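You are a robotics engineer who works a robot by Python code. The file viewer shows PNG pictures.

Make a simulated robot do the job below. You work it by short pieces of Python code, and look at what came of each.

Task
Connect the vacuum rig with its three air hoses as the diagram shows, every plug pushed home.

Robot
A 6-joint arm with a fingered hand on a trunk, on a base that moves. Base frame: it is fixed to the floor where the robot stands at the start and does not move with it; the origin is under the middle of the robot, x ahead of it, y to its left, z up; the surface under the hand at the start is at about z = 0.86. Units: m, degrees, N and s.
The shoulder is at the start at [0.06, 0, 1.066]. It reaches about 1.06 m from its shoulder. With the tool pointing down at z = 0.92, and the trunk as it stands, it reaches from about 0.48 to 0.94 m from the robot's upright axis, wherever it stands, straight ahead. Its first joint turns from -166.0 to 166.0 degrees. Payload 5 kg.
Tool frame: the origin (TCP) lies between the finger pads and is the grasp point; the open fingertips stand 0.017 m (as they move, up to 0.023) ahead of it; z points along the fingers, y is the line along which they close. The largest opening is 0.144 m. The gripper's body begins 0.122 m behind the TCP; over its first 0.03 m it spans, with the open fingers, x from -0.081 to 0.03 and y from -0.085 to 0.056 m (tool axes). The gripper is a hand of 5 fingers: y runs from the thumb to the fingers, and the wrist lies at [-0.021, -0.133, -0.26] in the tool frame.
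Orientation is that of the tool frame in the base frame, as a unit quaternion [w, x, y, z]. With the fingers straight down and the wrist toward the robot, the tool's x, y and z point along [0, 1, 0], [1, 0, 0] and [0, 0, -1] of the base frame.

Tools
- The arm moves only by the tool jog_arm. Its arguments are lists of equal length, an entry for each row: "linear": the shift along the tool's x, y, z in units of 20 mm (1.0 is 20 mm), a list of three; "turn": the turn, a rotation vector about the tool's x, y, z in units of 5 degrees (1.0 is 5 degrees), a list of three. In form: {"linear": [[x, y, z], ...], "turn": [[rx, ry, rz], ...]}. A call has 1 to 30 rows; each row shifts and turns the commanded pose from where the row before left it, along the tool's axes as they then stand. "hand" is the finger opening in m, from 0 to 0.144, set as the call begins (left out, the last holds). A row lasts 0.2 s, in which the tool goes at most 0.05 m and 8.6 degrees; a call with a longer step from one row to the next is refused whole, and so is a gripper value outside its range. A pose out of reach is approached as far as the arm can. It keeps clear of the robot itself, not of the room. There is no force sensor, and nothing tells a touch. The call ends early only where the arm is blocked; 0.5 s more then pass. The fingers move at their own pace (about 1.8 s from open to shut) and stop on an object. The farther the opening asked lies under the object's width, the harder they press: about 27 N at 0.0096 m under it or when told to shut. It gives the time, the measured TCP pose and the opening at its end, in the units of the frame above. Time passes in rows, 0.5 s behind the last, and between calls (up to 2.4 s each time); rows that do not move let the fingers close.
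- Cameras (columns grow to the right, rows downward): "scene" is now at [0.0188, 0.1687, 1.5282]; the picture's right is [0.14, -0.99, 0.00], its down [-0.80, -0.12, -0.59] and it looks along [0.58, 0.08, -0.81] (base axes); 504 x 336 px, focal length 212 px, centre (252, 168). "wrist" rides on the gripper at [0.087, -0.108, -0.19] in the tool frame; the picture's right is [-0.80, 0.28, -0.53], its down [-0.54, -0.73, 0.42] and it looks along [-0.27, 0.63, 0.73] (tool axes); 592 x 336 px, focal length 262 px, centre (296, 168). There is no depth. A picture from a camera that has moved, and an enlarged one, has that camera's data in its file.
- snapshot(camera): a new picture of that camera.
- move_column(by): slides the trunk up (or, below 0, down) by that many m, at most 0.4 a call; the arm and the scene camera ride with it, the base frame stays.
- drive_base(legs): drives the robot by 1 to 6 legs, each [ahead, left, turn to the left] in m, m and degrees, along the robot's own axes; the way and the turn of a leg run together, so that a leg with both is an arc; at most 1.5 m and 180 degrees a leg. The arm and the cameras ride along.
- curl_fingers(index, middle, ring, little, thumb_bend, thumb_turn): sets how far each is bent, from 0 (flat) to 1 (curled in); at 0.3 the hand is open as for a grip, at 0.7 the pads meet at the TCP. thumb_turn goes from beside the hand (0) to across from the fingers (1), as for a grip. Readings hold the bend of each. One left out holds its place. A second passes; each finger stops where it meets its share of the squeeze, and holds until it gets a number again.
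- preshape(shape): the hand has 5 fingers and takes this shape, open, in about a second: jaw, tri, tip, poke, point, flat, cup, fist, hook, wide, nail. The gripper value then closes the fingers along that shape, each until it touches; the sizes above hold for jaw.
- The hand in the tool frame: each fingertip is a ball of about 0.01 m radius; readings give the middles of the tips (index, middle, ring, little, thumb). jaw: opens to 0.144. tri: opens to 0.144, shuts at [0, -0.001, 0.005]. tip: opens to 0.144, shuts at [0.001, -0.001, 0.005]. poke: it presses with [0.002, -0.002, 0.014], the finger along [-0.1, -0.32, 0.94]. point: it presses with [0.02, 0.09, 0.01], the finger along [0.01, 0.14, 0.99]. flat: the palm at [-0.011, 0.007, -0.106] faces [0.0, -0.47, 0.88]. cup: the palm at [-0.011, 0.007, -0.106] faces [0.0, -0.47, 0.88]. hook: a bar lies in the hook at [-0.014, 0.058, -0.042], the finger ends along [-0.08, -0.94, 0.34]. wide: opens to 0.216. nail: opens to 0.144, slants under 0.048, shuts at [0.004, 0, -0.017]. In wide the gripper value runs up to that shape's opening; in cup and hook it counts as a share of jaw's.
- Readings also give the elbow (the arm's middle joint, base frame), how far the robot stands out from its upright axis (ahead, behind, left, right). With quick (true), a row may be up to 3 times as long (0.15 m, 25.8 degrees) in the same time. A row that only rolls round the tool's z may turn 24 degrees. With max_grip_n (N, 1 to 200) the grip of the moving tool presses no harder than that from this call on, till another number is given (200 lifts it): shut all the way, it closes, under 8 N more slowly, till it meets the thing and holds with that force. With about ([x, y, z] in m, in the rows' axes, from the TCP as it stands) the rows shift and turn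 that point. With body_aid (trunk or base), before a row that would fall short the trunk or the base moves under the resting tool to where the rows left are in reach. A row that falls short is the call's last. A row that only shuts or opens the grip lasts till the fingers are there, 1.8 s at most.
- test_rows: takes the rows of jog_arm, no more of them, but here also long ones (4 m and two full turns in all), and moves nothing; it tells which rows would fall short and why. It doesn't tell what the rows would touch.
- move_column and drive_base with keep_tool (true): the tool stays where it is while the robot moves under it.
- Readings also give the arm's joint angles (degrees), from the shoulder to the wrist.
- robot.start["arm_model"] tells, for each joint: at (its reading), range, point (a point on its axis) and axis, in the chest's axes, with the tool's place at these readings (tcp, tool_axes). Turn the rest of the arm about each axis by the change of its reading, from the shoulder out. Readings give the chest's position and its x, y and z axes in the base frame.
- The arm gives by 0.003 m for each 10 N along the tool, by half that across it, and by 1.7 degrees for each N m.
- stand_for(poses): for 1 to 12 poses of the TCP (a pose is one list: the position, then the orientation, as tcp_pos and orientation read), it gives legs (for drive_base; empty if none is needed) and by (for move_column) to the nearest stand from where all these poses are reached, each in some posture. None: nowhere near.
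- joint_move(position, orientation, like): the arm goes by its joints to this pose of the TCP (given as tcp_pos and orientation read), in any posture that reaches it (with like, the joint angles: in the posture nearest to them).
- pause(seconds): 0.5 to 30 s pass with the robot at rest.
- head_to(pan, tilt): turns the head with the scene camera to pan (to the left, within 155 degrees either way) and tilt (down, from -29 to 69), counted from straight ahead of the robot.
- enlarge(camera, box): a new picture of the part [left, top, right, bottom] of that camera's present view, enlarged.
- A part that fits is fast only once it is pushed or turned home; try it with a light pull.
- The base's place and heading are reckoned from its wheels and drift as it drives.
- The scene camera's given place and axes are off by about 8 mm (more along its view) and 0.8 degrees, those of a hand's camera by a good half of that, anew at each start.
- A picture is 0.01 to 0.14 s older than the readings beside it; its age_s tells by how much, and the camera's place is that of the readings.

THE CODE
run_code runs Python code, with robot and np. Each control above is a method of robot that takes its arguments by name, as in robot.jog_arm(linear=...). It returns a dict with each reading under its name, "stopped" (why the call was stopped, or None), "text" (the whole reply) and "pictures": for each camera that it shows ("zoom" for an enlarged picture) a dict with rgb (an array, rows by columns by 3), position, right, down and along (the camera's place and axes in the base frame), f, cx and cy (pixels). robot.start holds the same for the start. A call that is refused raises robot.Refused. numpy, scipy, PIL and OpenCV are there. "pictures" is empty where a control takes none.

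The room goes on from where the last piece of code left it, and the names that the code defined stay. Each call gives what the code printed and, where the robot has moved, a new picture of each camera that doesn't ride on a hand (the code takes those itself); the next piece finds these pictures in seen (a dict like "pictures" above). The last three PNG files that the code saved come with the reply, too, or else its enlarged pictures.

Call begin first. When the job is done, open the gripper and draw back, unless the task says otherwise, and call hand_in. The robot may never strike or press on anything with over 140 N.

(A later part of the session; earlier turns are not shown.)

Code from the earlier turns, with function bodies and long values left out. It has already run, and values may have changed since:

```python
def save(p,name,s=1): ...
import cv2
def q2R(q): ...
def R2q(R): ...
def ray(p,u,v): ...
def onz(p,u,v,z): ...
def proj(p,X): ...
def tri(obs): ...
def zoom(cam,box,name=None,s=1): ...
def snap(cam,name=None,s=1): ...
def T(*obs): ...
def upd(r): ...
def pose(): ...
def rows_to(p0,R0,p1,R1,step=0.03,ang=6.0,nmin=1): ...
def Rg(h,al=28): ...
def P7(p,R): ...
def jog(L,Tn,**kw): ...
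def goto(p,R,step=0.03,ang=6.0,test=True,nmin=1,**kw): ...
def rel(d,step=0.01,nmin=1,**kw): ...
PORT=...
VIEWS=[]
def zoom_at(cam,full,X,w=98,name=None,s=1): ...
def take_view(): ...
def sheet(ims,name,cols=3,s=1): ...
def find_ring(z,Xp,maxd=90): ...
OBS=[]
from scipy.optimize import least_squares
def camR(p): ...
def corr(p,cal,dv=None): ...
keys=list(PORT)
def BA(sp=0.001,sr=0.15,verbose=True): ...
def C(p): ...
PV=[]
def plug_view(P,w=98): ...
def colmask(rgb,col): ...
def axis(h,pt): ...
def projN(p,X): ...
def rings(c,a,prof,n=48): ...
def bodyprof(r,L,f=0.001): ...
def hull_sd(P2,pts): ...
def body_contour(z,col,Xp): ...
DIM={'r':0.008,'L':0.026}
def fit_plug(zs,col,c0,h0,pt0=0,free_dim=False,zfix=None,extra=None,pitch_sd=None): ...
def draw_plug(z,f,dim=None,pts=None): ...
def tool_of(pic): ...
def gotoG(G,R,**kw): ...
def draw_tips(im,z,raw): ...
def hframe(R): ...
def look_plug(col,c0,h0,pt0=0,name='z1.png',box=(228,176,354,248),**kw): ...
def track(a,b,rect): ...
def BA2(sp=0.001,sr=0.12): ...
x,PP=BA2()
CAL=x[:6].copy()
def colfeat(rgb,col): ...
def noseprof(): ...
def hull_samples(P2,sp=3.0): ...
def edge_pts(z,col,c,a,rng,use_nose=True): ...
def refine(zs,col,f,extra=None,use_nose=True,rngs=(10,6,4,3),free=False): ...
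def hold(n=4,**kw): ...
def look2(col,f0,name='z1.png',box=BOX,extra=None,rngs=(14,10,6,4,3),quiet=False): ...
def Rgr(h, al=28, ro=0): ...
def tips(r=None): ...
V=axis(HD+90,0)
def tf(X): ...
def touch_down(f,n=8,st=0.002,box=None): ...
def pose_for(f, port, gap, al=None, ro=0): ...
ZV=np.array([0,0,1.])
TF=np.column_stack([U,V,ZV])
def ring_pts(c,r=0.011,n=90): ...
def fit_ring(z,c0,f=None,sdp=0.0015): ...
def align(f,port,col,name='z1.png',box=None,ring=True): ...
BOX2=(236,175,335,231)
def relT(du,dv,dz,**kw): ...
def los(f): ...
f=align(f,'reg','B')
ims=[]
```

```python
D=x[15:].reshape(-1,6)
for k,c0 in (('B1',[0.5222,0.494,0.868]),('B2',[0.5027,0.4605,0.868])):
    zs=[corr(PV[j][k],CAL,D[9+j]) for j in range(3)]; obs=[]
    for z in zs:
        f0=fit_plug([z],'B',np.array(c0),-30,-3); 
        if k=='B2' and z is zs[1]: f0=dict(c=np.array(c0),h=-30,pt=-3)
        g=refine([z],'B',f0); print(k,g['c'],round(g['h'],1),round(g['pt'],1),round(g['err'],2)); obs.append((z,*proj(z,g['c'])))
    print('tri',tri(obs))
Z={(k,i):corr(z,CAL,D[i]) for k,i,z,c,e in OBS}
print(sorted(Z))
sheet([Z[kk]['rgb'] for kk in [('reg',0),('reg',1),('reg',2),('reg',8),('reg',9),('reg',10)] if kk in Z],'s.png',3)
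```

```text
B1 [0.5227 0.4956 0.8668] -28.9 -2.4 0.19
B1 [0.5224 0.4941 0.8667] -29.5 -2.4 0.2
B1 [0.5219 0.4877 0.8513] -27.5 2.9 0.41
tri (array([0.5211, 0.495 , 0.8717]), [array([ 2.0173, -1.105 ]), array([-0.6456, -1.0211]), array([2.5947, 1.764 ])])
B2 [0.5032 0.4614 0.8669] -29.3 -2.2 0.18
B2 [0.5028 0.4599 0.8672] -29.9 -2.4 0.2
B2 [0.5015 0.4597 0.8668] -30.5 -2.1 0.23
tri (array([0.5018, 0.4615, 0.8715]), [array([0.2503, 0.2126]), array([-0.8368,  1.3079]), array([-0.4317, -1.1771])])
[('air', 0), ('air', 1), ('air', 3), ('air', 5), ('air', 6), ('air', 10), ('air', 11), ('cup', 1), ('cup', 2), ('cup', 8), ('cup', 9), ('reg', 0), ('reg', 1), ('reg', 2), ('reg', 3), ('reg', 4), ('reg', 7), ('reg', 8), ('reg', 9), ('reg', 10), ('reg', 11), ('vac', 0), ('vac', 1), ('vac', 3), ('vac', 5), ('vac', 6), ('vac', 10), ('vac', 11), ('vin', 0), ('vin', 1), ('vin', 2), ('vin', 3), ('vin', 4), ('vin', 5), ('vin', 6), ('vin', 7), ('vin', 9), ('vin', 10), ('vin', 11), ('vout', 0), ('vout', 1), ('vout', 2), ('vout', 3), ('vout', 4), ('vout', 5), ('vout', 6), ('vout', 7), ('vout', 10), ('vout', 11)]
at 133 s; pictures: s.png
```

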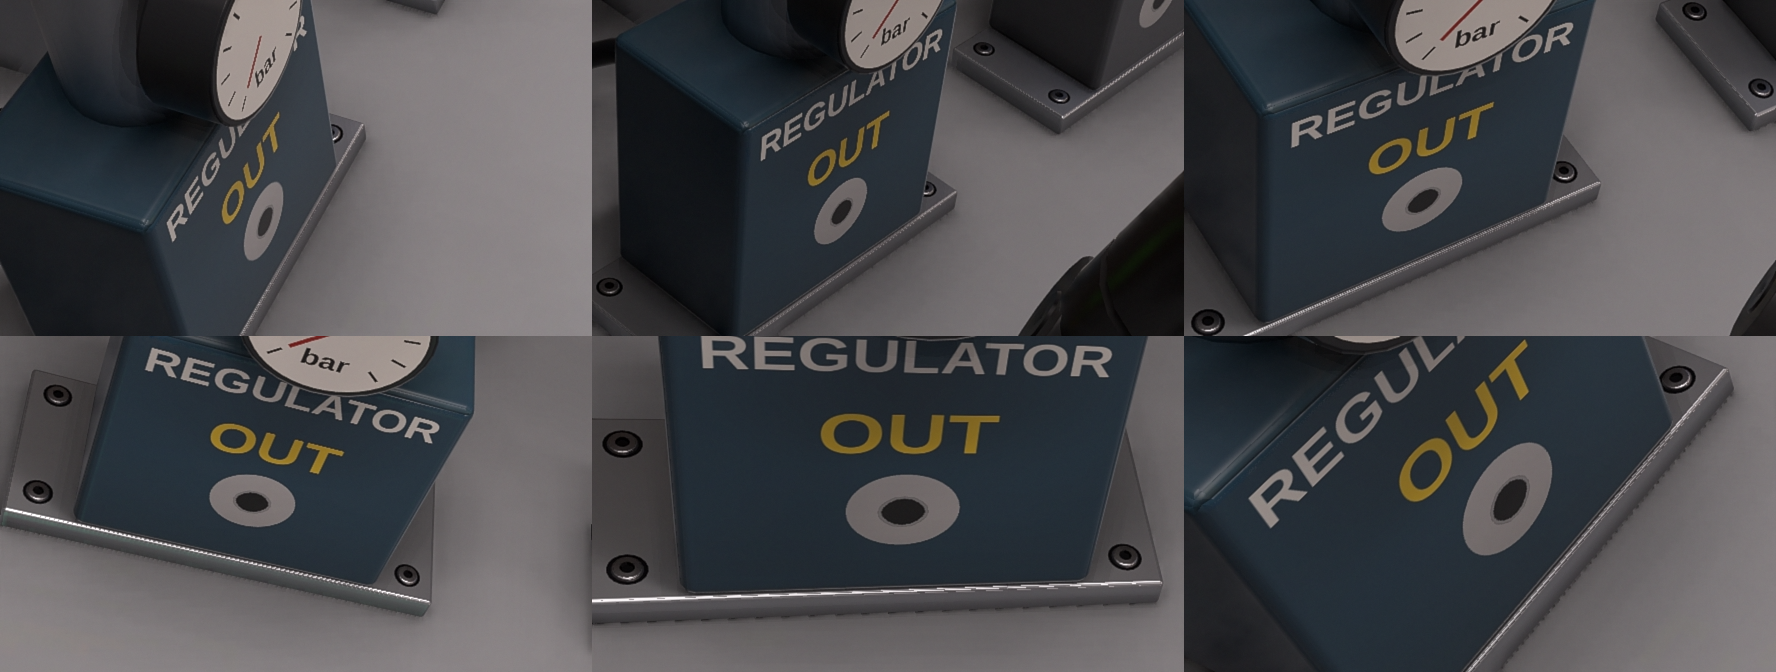

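```python
X,e=tri([(Z['reg',8],429,279),(Z['reg',9],569,266),(Z['reg',10],549,53),(Z['reg',2],415,197),(Z['reg',1],364,207),(Z['reg',0],365,137)]); print('plate foot',tf(X),np.round(e,1).tolist())
X,e=tri([(Z['reg',8],407,238),(Z['reg',9],533,219),(Z['reg',10],495,42),(Z['reg',2],382,170)]); print('screw',tf(X),np.round(e,1).tolist())
# multi-view fit with free dimensions
sets={}
for k,c0 in (('B1',[0.5225,0.495,0.8668]),('B2',[0.5027,0.4605,0.867])):
    L=[]
    for j in range(3):
        z=corr(PV[j][k],CAL,D[9+j]); 
        if k=='B1' and j==2: f0=dict(c=np.array([0.5212,0.4936,0.8668]),h=-30,pt=-2.4)
        elif k=='B2' and j==1: f0=dict(c=np.array(c0),h=-30,pt=-3)
        else: f0=fit_plug([z],'B',np.array(c0),-30,-3)
        g=refine([z],'B',f0,rngs=(14,10,6,4,3)); print(k,j,g['c'],g['err']); L.append((z,g['E'][0]))
    sets[k]=L
def resd(y):
    r_,L_,rn,nl=y[10:14]; o=[]
    for n,k in enumerate(sets):
        c=y[5*n:5*n+3];a=axis(y[5*n+3]*1000,y[5*n+4]*1000)
        Mb=rings(c,a,bodyprof(r_,L_)); Mn=rings(c,a,[(L_/2,rn),(L_/2+nl-0.001,rn),(L_/2+nl,rn-0.001)])
        for j,(z,(Eb,En)) in enumerate(sets[k]):
            sh=y[14+2*j:16+2*j]*1000
            o+=[hull_sd(projN(z,Mb)+sh,Eb),hull_sd(projN(z,Mn)+sh,En)]
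    o=np.concatenate(o); return np.r_[np.sign(o)*0.5*np.sqrt(np.log1p((o/0.5)**2)),y[14:]*1000/1.0]
y0=np.r_[0.5211,0.495,0.8716,-.0296,-.0024,0.5018,0.4615,0.8715,-.0298,-.0024,0.00785,0.0255,0.0038,0.0138,np.zeros(6)]
s=least_squares(resd,y0,x_scale=0.001); print(s.x[:10],s.x[10:]*1000,np.median(np.abs(s.fun)))
```

```text
plate foot [ 0.0014 -0.061   0.8633] [[-2.7, 2.2], [0.3, -0.8], [1.6, -3.1], [-0.6, -0.1], [-1.5, 0.0], [0.5, -1.0]]
screw [ 0.0063 -0.051   0.8752] [[0.5, 0.4], [-0.7, 0.1], [-1.1, -1.2], [0.1, 0.9]]
B1 0 [0.5226 0.4956 0.8669] 0.22929544677227576
B1 1 [0.5224 0.4941 0.8668] 0.19777582871577137
B1 2 [0.5219 0.4877 0.8512] 0.3929856098976622
B2 0 [0.5032 0.4614 0.8669] 0.202800330910059
B2 1 [0.5028 0.4599 0.8672] 0.20934069548935097
B2 2 [0.5015 0.4596 0.8667] 0.24015674677633908
[ 0.5204  0.4955  0.8719 -0.0294 -0.0002  0.5014  0.4618  0.8717 -0.0295
 -0.    ] [ 7.867  26.4548  3.5892 13.505  -0.0032 -0.0391  0.7977 -0.7265 -0.0723
  1.1271] 0.17277134317625542
at 133 s; pictures: none, as the robot has not moved
```

```python
import inspect
ZP=0.896
def BA2(sp=0.001,sr=0.12):
    nv=len(VIEWS); S=np.array([0,0.16,0.32,0.38,0.53,0.59])
    def ports(x): return np.array([[x[6]+np.sin(x[8])*S[j],x[7]-np.cos(x[8])*S[j],ZP] for j in range(6)])
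    def res(x):
        cal=x[:6];P=ports(x);D=x[9:].reshape(nv,6);o=[]
        for k,i,z,c,e in OBS: o+=list((proj(corr(z,cal,D[i]),P[keys.index(k)])-c)/(z['f']/262.5)/0.1)
        o+=list(cal[:3]/0.004)+list(cal[3:]/np.radians(0.5))+list((D[:,:3]/sp).ravel())+list((D[:,3:]/np.radians(sr)).ravel())
        return np.array(o)
    s=least_squares(res,np.r_[np.zeros(6),PORT['cup'][:2],np.radians(14),np.zeros(nv*6)],x_scale=0.001); x=s.x
    print('cost',2*s.cost,'cal',x[:3]*1000,np.degrees(x[3:6]),'head',np.degrees(x[8])); print(ports(x)); return x,ports(x)
x,PP=BA2(); CAL=x[:6].copy(); HD=np.degrees(x[8]); D=x[9:].reshape(-1,6)
for j,k in enumerate(keys): PORT[k]=PP[j]
U=axis(HD,0); V=axis(HD+90,0); TF=np.column_stack([U,V,ZV])
DIM.update(r=0.00787,L=0.02645); RN=0.00359; NOSE=0.0135
for k,i,z,c,e in OBS:
    if k in('reg','vin') and i in (0,3,4,5,6,7,9,10,11):
        zz=corr(z,CAL,D[i]); cc,E,sc,sd=fit_ring(zz,PORT[k],None,sdp=0.01); l=zz['position']-PORT[k]; dist=np.linalg.norm(l)
        print(k,i,'dist %.3f graze %.0f'%(dist,np.degrees(np.arcsin(-l@U/dist))),'toward cam %.2f mm  %.2f%%'%((cc-PORT[k])@l/dist*1000,(cc-PORT[k])@l/dist**2*100))
f=align(f,'reg','B'); los(f)
```

```text
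cost 23.93447188478348 cal [-1.2604 -2.5033 -0.0754] [-0.2232 -0.2813 -0.1784] head 14.09861228724508
[[0.5885 0.6427 0.896 ]
 [0.6275 0.4875 0.896 ]
 [0.6664 0.3323 0.896 ]
 [0.681  0.2741 0.896 ]
 [0.7176 0.1286 0.896 ]
 [0.7322 0.0705 0.896 ]]
reg 0 dist 0.445 graze 20 toward cam 3.75 mm  0.84%
vin 0 dist 0.539 graze 17 toward cam 4.85 mm  0.90%
reg 3 dist 0.348 graze 30 toward cam 3.18 mm  0.91%
vin 3 dist 0.413 graze 25 toward cam 3.72 mm  0.90%
reg 4 dist 0.359 graze 32 toward cam 3.12 mm  0.87%
vin 4 dist 0.373 graze 30 toward cam 3.35 mm  0.90%
vin 5 dist 0.332 graze 26 toward cam 3.87 mm  1.17%
vin 6 dist 0.367 graze 29 toward cam 2.66 mm  0.72%
reg 7 dist 0.443 graze 30 toward cam 4.35 mm  0.98%
vin 7 dist 0.411 graze 32 toward cam 4.04 mm  0.98%
reg 9 dist 0.338 graze 39 toward cam 2.83 mm  0.84%
vin 9 dist 0.390 graze 33 toward cam 3.51 mm  0.90%
reg 10 dist 0.323 graze 32 toward cam 3.27 mm  1.01%
vin 10 dist 0.405 graze 25 toward cam 3.94 mm  0.97%
reg 11 dist 0.294 graze 16 toward cam 0.49 mm  0.17%
vin 11 dist 0.390 graze 12 toward cam 1.07 mm  0.28%
plug [0.5899 0.4794 0.9005] h 14.3 pt -1.5 err 0.37 off mm [ 3.9  2.1 -2.6] dh 0.9 G [0.5866 0.4765 0.9031] sd [0.1 0.2 0.4 0.6 1.1]
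tip-port by arm (u,v,z) mm [-11.6   1.4   3.8]
tip-ring by picture mm [-12.2   0.8   2. ] ring-port [0.6 0.6 1.8] score 15.0 sd [0.1 0.3 0.6]
perp: pic -0.2 arm -0.6 | along LOS: pic 2.2 arm 4.0
at 133 s; pictures: z1.png
```

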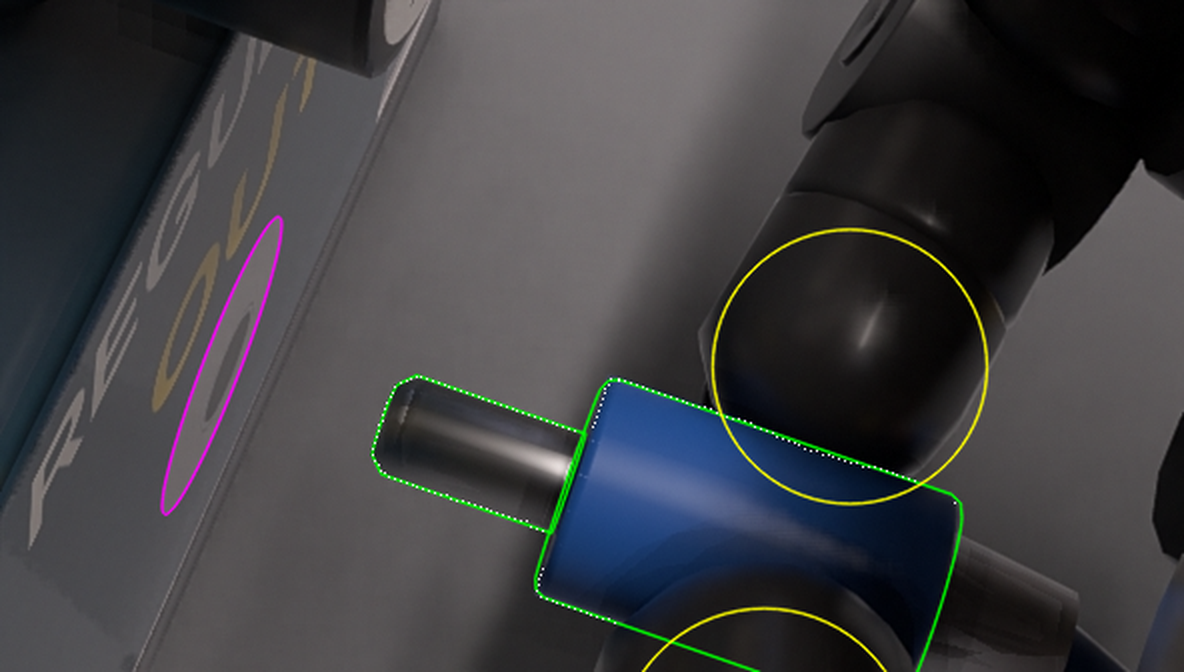

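```python
sets2={'B1':[(corr(PV[j]['B1'],CAL,D[9+j]),sets['B1'][j][1],j) for j in (0,1)],'B2':[(corr(PV[j]['B2'],CAL,D[9+j]),sets['B2'][j][1],j) for j in (0,1,2)],'H':[(f['z'],f['E'][0],None)]}
def resd(y):
    r_,L_,rn,nl,fi,ch,ch2=y[15:22]; o=[]
    for n,k in enumerate(sets2):
        c=y[5*n:5*n+3];a=axis(y[5*n+3]*1000,y[5*n+4]*1000)
        Mb=rings(c,a,bodyprof(r_,L_,abs(fi))); Mn=rings(c,a,[(L_/2,rn),(L_/2+nl-abs(ch),rn),(L_/2+nl,rn-abs(ch2))])
        for z,(Eb,En),j in sets2[k]:
            sh=y[22+2*j:24+2*j]*1000 if j is not None else 0
            o+=[hull_sd(projN(z,Mb)+sh,Eb),hull_sd(projN(z,Mn)+sh,En)]
    o=np.concatenate(o); return np.r_[np.sign(o)*0.5*np.sqrt(np.log1p((o/0.5)**2)),y[22:]*1000/0.5]
y0=np.r_[0.5211,0.495,0.868,-.0296,0,0.5018,0.4615,0.868,-.0298,0,f['c'],f['h']/1000,0,0.00785,0.026,0.0036,0.014,0.0006,0.001,0.001,np.zeros(6)]
s=least_squares(resd,y0,x_scale=0.001); y=s.x; print(y[:15].reshape(3,5)*[1,1,1,1000,1000],y[15:]*1000,np.median(np.abs(s.fun)))
print(np.sqrt(np.diag(np.linalg.inv(s.jac.T@s.jac)))[10:22]*500)
```

```text
[[  0.5212   0.4949   0.8673 -29.4037  -0.3584]
 [  0.5021   0.4611   0.8672 -29.4917   0.0134]
 [  0.5902   0.4791   0.8997  14.9856  -0.2724]] [ 7.8874 25.5361  3.5843 13.8992  0.2969  1.3054  0.9884 -0.3619 -0.1693
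  0.8129 -0.8421  0.1406  0.8768] 0.15646455671213444
[0.0555 0.165  0.305  0.3181 0.5555 0.0055 0.1068 0.0073 0.0439 0.0867
 0.0455 0.0456]
at 133 s; pictures: none, as the robot has not moved
```

```python
DIM.update(r=0.00789,L=0.02554); RN=0.00358; NOSE=0.0139
bodyprof.__defaults__=(0.0003,)
def noseprof():
    L=DIM['L']; return [(L/2,RN),(L/2+NOSE-0.0013,RN),(L/2+NOSE,RN-0.001)]
ring_pts.__defaults__=(0.0111,90)
f=align(f,'reg','B',name=None); pp,l=los(f)
e=(f['e']@l+f['e_abs']@l)/2*l+f['e']@pp*pp; print(e)
r=relT(3,-e[1]*1000,-e[2]*1000); tips()
f=align(f,'reg','B'); pp,l=los(f)
```

```text
plug [0.5901 0.4792 0.9   ] h 15.0 pt -0.3 err 0.29 off mm [ 4.   1.8 -3.2] dh 1.6 G [0.5866 0.4765 0.9031] sd [0.  0.1 0.2 0.3 0.4]
tip-port by arm (u,v,z) mm [-11.6   1.4   3.9]
tip-ring by picture mm [-12.4   1.6   3.6] ring-port [ 0.8 -0.2  0.3] score 15.0 sd [0.1 0.3 0.6]
perp: pic -0.2 arm -0.5 | along LOS: pic 3.9 arm 4.1
[0.     0.0017 0.0036]
idx [0.0041, 0.0136, -0.0153] th [0.0027, -0.0178, -0.0181] w 0.0072 G [0.5877 0.4756 0.8976] tipz [0.8963 0.8982]
plug [0.5925 0.4784 0.8955] h 14.9 pt -0.4 err 0.26 off mm [ 4.   1.9 -3.1] dh 1.6 G [0.589  0.4757 0.8985] sd [0.  0.1 0.2 0.3 0.5]
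tip-port by arm (u,v,z) mm [-9.5  0.1 -0.7]
tip-ring by picture mm [-10.3   0.7  -0.6] ring-port [ 0.8 -0.6 -0.1] score 15.0 sd [0.1 0.3 0.6]
perp: pic 0.9 arm 0.4 | along LOS: pic -0.2 arm -0.6
at 134 s; pictures: scene, z1.png
```

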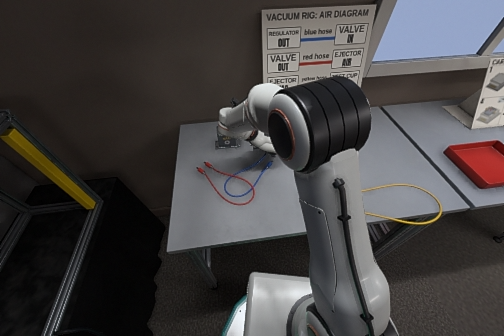

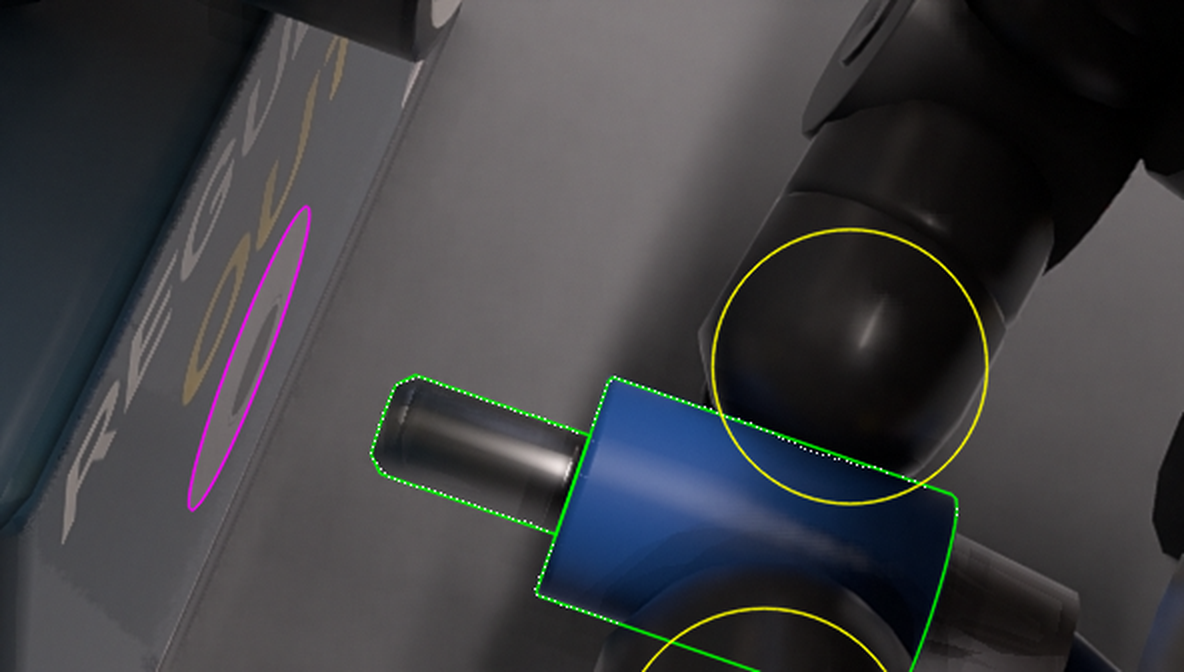

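```python
r=relT(7,-0.6,0.6); f=align(f,'reg','B',name='z1.png'); pp,l=los(f)
e=f['e']@pp*pp*0.8
r=relT(-f['e'][0]*1000+4,-e[1]*1000,-e[2]*1000,step=0.002); tips()
f=align(f,'reg','B',ring=False,name=None); los(f)
zoom('wrist',BOX2,'z2.png',2);
```

```text
plug [0.5994 0.4793 0.8966] h 14.9 pt -0.4 err 0.25 off mm [ 4.   1.8 -3.1] dh 1.5 G [0.5959 0.4766 0.8997] sd [0.  0.1 0.2 0.2 0.4]
tip-port by arm (u,v,z) mm [-2.5 -0.7  0.4]
tip-ring by picture mm [-3.6 -0.3 -0.6] ring-port [ 1.1 -0.4  1. ] score 12.9 sd [0.1 0.4 0.8]
perp: pic -0.0 arm -0.8 | along LOS: pic -0.7 arm 0.0
idx [0.0041, 0.0136, -0.0153] th [0.0014, -0.018, -0.0177] w 0.0072 G [0.6001 0.4781 0.9006] tipz [0.8993 0.9004]
plug [0.6059 0.4811 0.8961] h 15.2 pt -0.7 err 0.36 off mm [ 3.5  1.9 -3.1] dh 1.9 G [0.6029 0.4785 0.8992] sd [0.  0.1 0.3 0.4 0.7]
tip-port by arm (u,v,z) mm [ 4.2 -0.4 -0.2]
perp: pic -0.3 arm -0.3 | along LOS: pic -0.4 arm -0.4
at 136 s; pictures: scene, z1.png, z2.png
```

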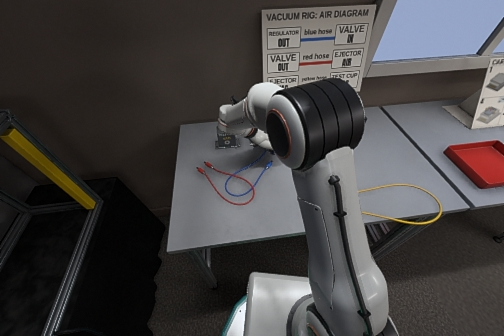

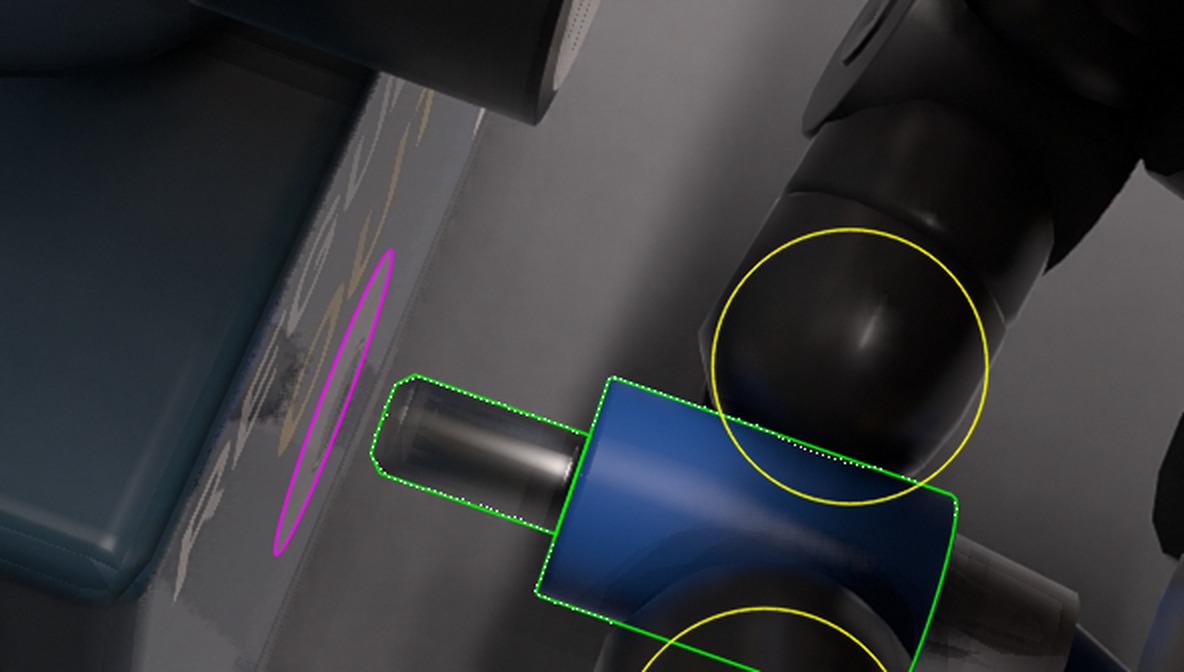

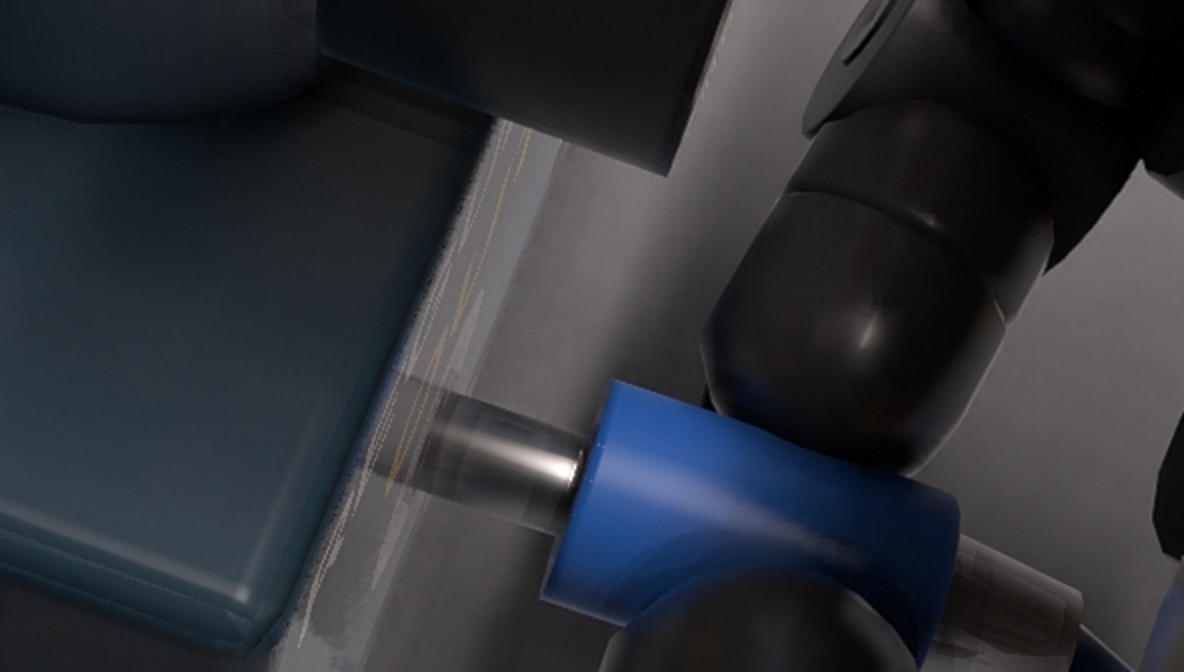

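```python
ims=[]
for du in (5,4,3):
    r=relT(du,0,0,step=0.002); tips()
    f=look2('B',f,box=BOX2,name=None); print('body front u',(tf(f['c'])[0]+DIM['L']/2)*1000); ims.append(f['raw']['rgb'])
sheet(ims,'s.png',2,1.3)
```

```text
idx [0.0054, 0.0117, -0.0164] th [0.0029, -0.0172, -0.0183] w 0.0076 G [0.6061 0.4794 0.8996] tipz [0.8998 0.9005]
plug [0.6095 0.4812 0.8981] h 15.9 pt -1.0 err 0.36 off mm [ 3.3  2.3 -2. ] dh 2.6 G [0.6069 0.4783 0.9001] sd [0.1 0.4 0.6 1.7 2.9]
body front u -6.1331219769393055
idx [0.0054, 0.0117, -0.0164] th [0.0019, -0.0175, -0.0187] w 0.0077 G [0.6063 0.4788 0.9003] tipz [0.9005 0.9012]
plug [0.6081 0.4811 0.8971] h 15.9 pt -1.3 err 0.32 off mm [ 2.7  2.2 -2. ] dh 2.7 G [0.606  0.4783 0.8991] sd [0.  0.2 0.3 0.4 0.8]
body front u -7.5496168533962305
idx [0.0054, 0.0117, -0.0164] th [0.0019, -0.0175, -0.0187] w 0.0079 G [0.6082 0.4797 0.8998] tipz [0.9    0.9007]
plug [0.6106 0.4823 0.8971] h 14.9 pt -0.8 err 0.47 off mm [ 2.3  2.4 -1.9] dh 1.9 G [0.609  0.4794 0.8989] sd [0.1 0.2 0.3 0.5 0.9]
body front u -4.800817815929701
at 139 s; pictures: scene, s.png
```

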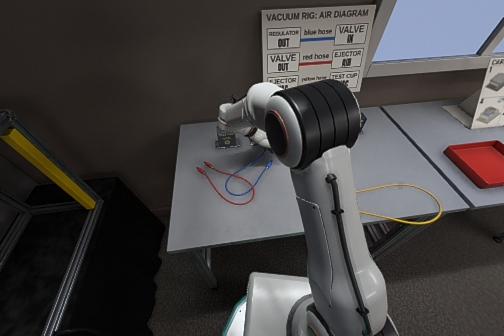

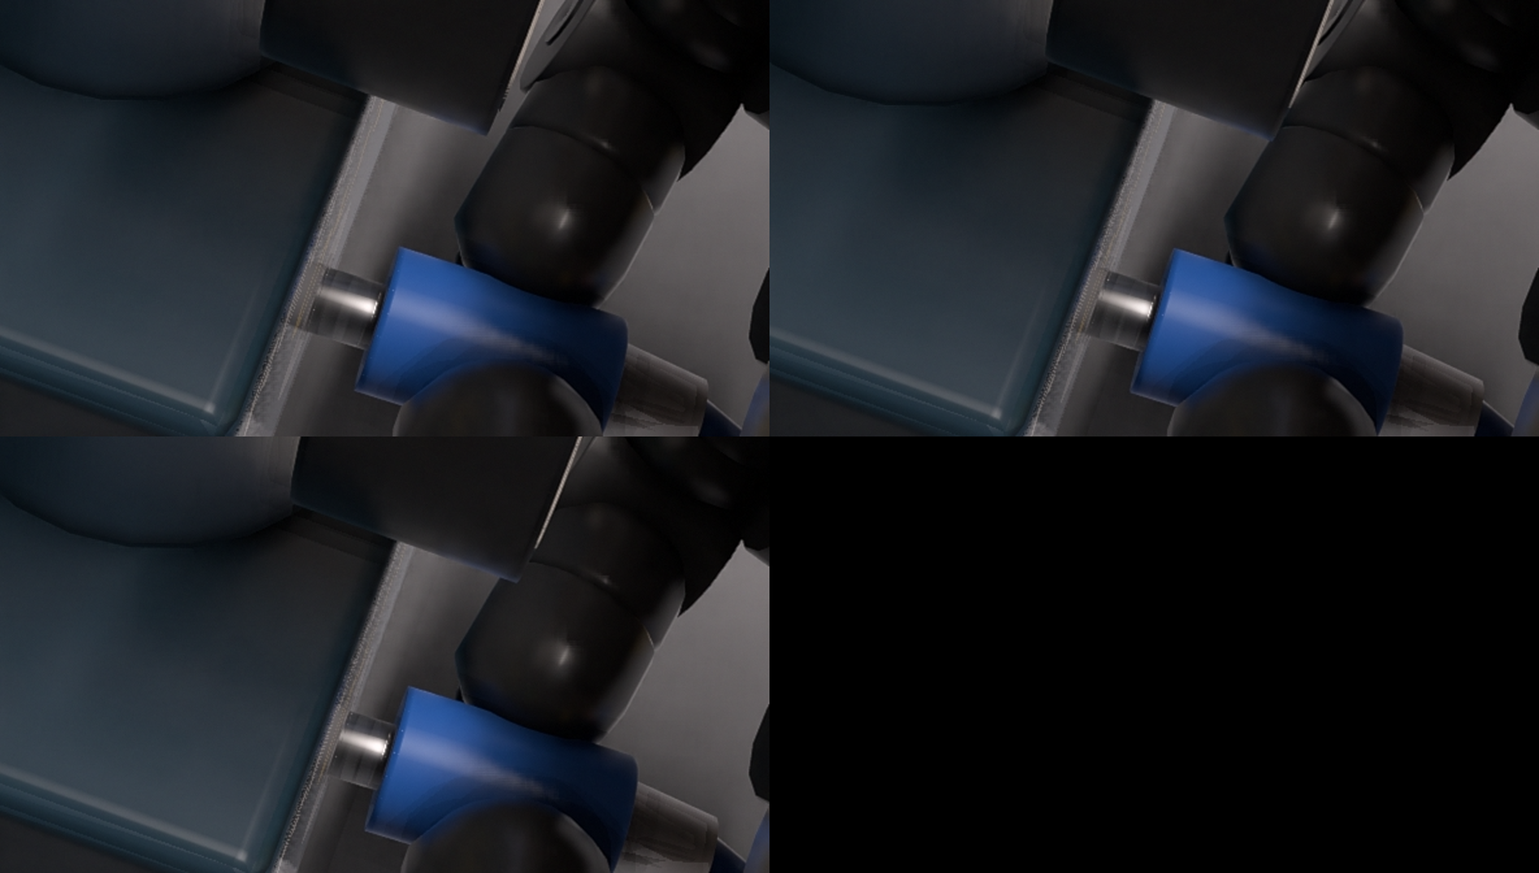

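```python
ims=[]
for du in (3,3):
    r=relT(du,0,0,step=0.002); tips()
    f=look2('B',f,box=BOX2,name=None); print('body front u',(tf(f['c'])[0]+DIM['L']/2)*1000); ims.append(f['raw']['rgb'])
sheet(ims,'s.png',2,1.3); snap('wrist','w.png',2);
```

```text
idx [0.0054, 0.0117, -0.0164] th [0.0003, -0.0171, -0.0185] w 0.0082 G [0.611  0.4783 0.9005] tipz [0.9007 0.9006]
plug [0.6112 0.4833 0.897 ] h 14.5 pt -1.2 err 0.57 off mm [ 0.2  2.3 -2.6] dh 1.5 G [0.6115 0.4809 0.8995] sd [0.  0.4 0.6 1.8 3.2]
body front u -4.033816620733644
idx [0.0053, 0.0116, -0.0166] th [-0.0013, -0.0166, -0.0183] w 0.0089 G [0.6116 0.482  0.9003] tipz [0.9006 0.8996]
plug [0.6109 0.483  0.898 ] h 16.2 pt -2.5 err 0.26 off mm [-1.5  2.5 -1.4] dh 3.2 G [0.6129 0.4809 0.8994] sd [0.1 0.3 0.4 0.7 1.2]
body front u -4.4051037496355345
at 141 s; pictures: scene, s.png, w.png
```

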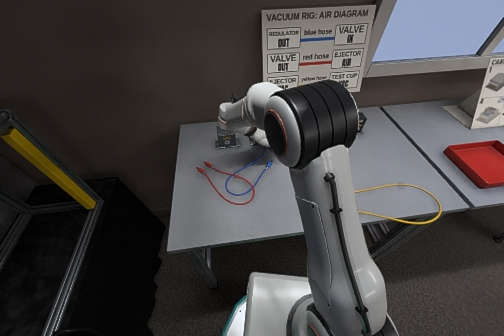

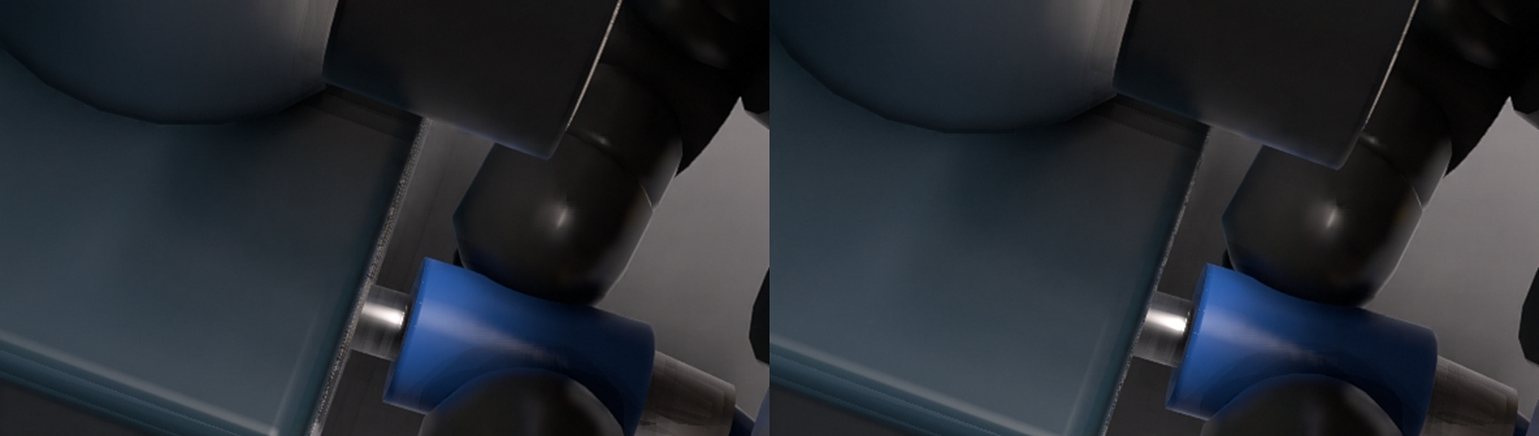

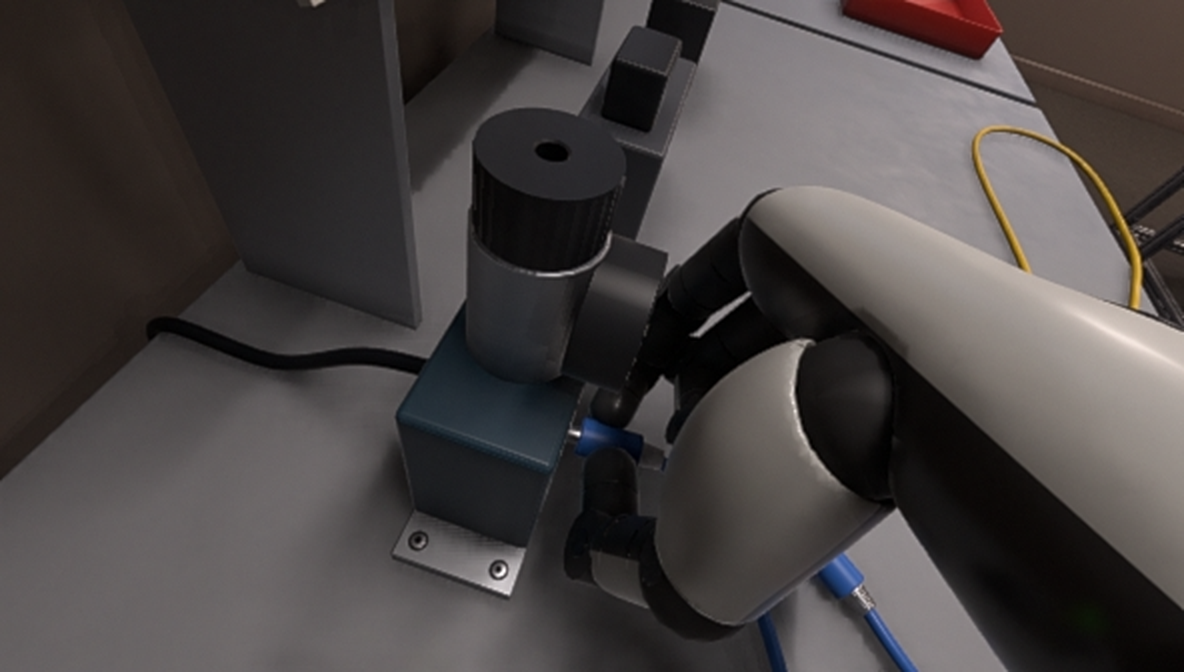

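```python
ims=[]
r=relT(-7,0,0,step=0.002); tips()
f=look2('B',f,box=BOX2,name=None); print('body front u',(tf(f['c'])[0]+DIM['L']/2)*1000); ims.append(f['raw']['rgb'])
r=hold(5,hand=0.026); tips()
f=look2('B',f,box=BOX2,name=None); print('body front u',(tf(f['c'])[0]+DIM['L']/2)*1000); ims.append(f['raw']['rgb'])
sheet(ims,'s.png',2,1.3)
```

```text
idx [0.0046, 0.0123, -0.0151] th [-0.0003, -0.0164, -0.0187] w 0.0085 G [0.6115 0.4788 0.9004] tipz [0.8991 0.9004]
plug [0.6113 0.4821 0.8976] h 14.9 pt -1.3 err 0.42 off mm [-0.1  2.3 -3. ] dh 1.7 G [0.6119 0.4799 0.9006] sd [0.  0.2 0.4 0.9 1.6]
body front u -4.194454921780579
idx [0.0029, 0.0231, -0.0162] th [0.0033, -0.0253, -0.0189] w 0.0263 G [0.6117 0.4803 0.901 ] tipz [0.9001 0.9026]
plug [0.6106 0.4834 0.8978] h 15.2 pt -0.1 err 0.21 off mm [-0.9  3.2 -1.6] dh 1.9 G [0.6122 0.4805 0.8994] sd [0.  0.2 0.3 0.4 0.7]
body front u -4.596160621948557
at 144 s; pictures: scene, s.png
```

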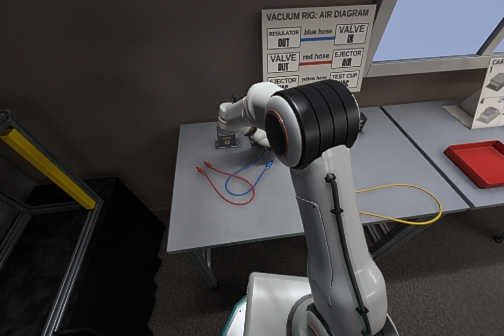

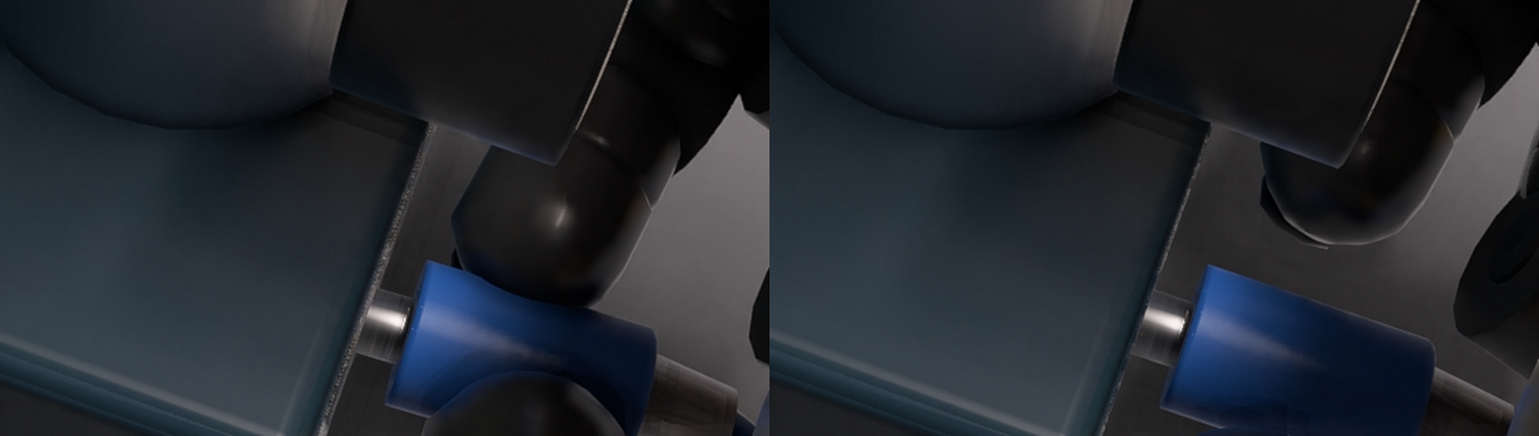

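```python
def pathT(pts,**kw):
    # pts: cumulative offsets (u,v,z) in mm, one row each
    p0,R0=pose(); prev=np.zeros(3); L=[]
    for q in pts:
        q=np.array(q,float); L.append((R0.T@(TF@(q-prev)/1000)/0.02).tolist()); prev=q
    return jog(L,[[0,0,0]]*len(L),**kw)
def show(f,col,ims,port):
    f=look2(col,f,box=BOX2,name=None,rngs=(20,14,10,6,4,3)); print('   body front',np.round(TF.T@(f['c']+U*DIM['L']/2-PORT[port])*1000,1)); ims.append(f['raw']['rgb']); return f
ims=[]
r=relT(-6,0.8,-1.5); f=show(dict(c=f['c'],h=HD,pt=0),'B',ims,'reg')
r=hold(6,hand=0.0,max_grip_n=27); tips(); f=show(f,'B',ims,'reg')
r=pathT([(1.5,0,-.3),(3,0,-.7),(4,0,-1.2),(4,0,-1.2)]); tips(); f=show(f,'B',ims,'reg')
r=pathT([(0.5,0,-1),(1,1,0),(1.5,0,.7),(2,-1,-0.3),(2.5,0,-1.5),(3,0,-0.7),(3,0,-0.7)]); tips(); f=show(f,'B',ims,'reg')
sheet(ims,'s.png',2,1.3)
```

```text
plug [0.61   0.4817 0.8966] h 15.2 pt -0.5 err 0.22 off mm [ 3.5  1.9 -0.4] dh 1.7 G [0.607 0.479 0.897] sd [0.1 0.1 0.2 0.7 1.3]
   body front [-5.6 -1.4  0.6]
idx [0.0053, 0.0119, -0.0159] th [0.0032, -0.0179, -0.0181] w 0.0088 G [0.6066 0.4801 0.8981] tipz [0.8978 0.8989]
plug [0.6106 0.4823 0.897 ] h 14.8 pt -0.2 err 0.26 off mm [ 3.9  2.6 -0.1] dh 1.4 G [0.6074 0.4789 0.8971] sd [0.1 0.2 0.4 1.1 2. ]
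   body front [-4.9 -0.9  1. ]
idx [0.0053, 0.0119, -0.0159] th [0.0023, -0.0179, -0.0187] w 0.0089 G [0.6073 0.4791 0.8966] tipz [0.8963 0.8976]
plug [0.6117 0.482  0.8975] h 14.5 pt -0.3 err 0.42 off mm [3.4 2.6 0.2] dh 1.3 G [0.609  0.4787 0.8973] sd [0.1 0.2 0.3 0.7 1.2]
   body front [-3.9 -1.5  1.5]
idx [0.0053, 0.0119, -0.0159] th [0.001, -0.0183, -0.0188] w 0.0087 G [0.6082 0.48   0.8965] tipz [0.8961 0.8971]
plug [0.6101 0.483  0.8979] h 15.4 pt -1.1 err 0.38 off mm [2.2 3.  1.1] dh 2.3 G [0.6086 0.4795 0.8968] sd [0.2 0.4 0.7 1.9 3.2]
   body front [-5.2 -0.2  1.9]
at 150 s; pictures: scene, s.png
```

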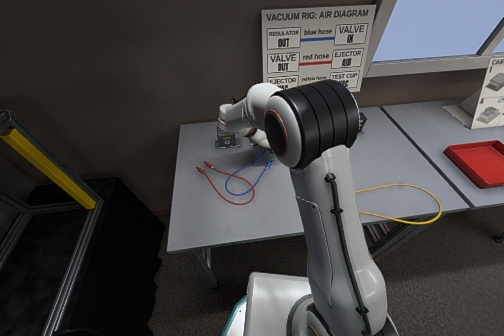

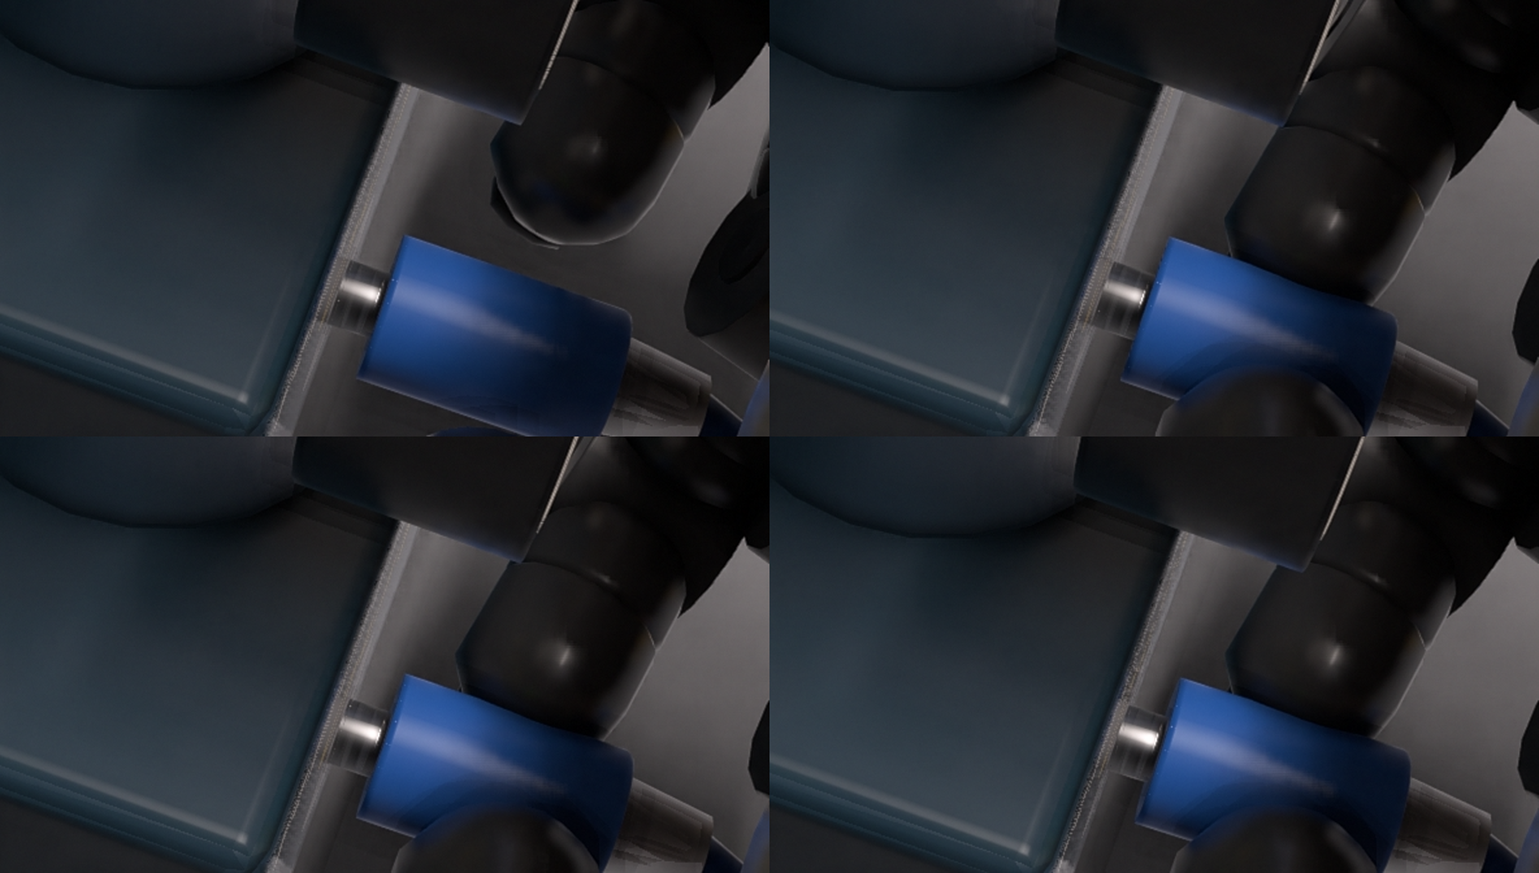

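```python
def att(R=None):
    R=pose()[1] if R is None else R; H=hframe(R); return np.round([np.degrees(np.arctan2(H[1,0],H[0,0])),np.degrees(np.arcsin(R[2,0])),np.degrees(-np.arcsin(R[2,1]))],2)
ims=[]; print('loaded',att(),att(f['R']))
for du,dz in ((-3,1),(-3,0.9),(-2,0),(-2,0)):
    r=relT(du,0,dz,step=0.002); tips(); f=show(f,'B',ims,'reg'); print('   att',att(),att(f['R']))
sheet(ims,'s.png',2,1.3)
```

```text
loaded [12.97 22.27 -0.1 ] [13.05 22.09 -0.11]
idx [0.0053, 0.0119, -0.0159] th [0.0033, -0.0181, -0.019] w 0.0092 G [0.6076 0.4795 0.8977] tipz [0.8974 0.8994]
plug [0.6112 0.482  0.8979] h 15.6 pt -1.0 err 0.40 off mm [2.8 2.5 0.4] dh 2.3 G [0.6091 0.4789 0.8975] sd [0.1 0.2 0.4 0.5 0.9]
   body front [-4.3 -1.4  1.9]
   att [13.18 22.14 -0.24] [13.25 22.01 -0.22]
idx [0.0053, 0.0119, -0.0159] th [0.0028, -0.0182, -0.0181] w 0.0086 G [0.6075 0.4774 0.8986] tipz [0.8983 0.8993]
plug [0.6112 0.4823 0.8974] h 15.4 pt -0.8 err 0.33 off mm [3.5 2.7 0.2] dh 2.2 G [0.6084 0.4789 0.8972] sd [0.  0.2 0.3 0.3 0.5]
   body front [-4.3 -1.1  1.4]
   att [13.29 21.91 -0.23] [13.16 21.9  -0.19]
idx [0.0053, 0.0119, -0.0159] th [0.0044, -0.0186, -0.0178] w 0.0086 G [0.6062 0.4787 0.8978] tipz [0.8975 0.8988]
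plug [0.61   0.4837 0.8988] h 15.5 pt -0.0 err 0.34 off mm [ 4.   2.4 -0.2] dh 2.2 G [0.6066 0.4805 0.899 ] sd [0.  0.2 0.3 0.3 0.5]
   body front [-5.1  0.6  2.8]
   att [13.31 21.93 -0.12] [13.33 21.83 -0.12]
idx [0.0053, 0.0119, -0.0159] th [0.0044, -0.0186, -0.0178] w 0.0085 G [0.6042 0.4795 0.8985] tipz [0.8982 0.8995]
plug [0.6097 0.4829 0.8978] h 14.2 pt 0.5 err 0.29 off mm [ 4.5  2.4 -0.1] dh 0.8 G [0.6059 0.4795 0.8979] sd [0.  0.2 0.3 0.2 0.4]
   body front [-5.6 -0.2  1.8]
   att [13.3  21.8  -0.22] [13.44 21.86 -0.13]
at 153 s; pictures: scene, s.png
```

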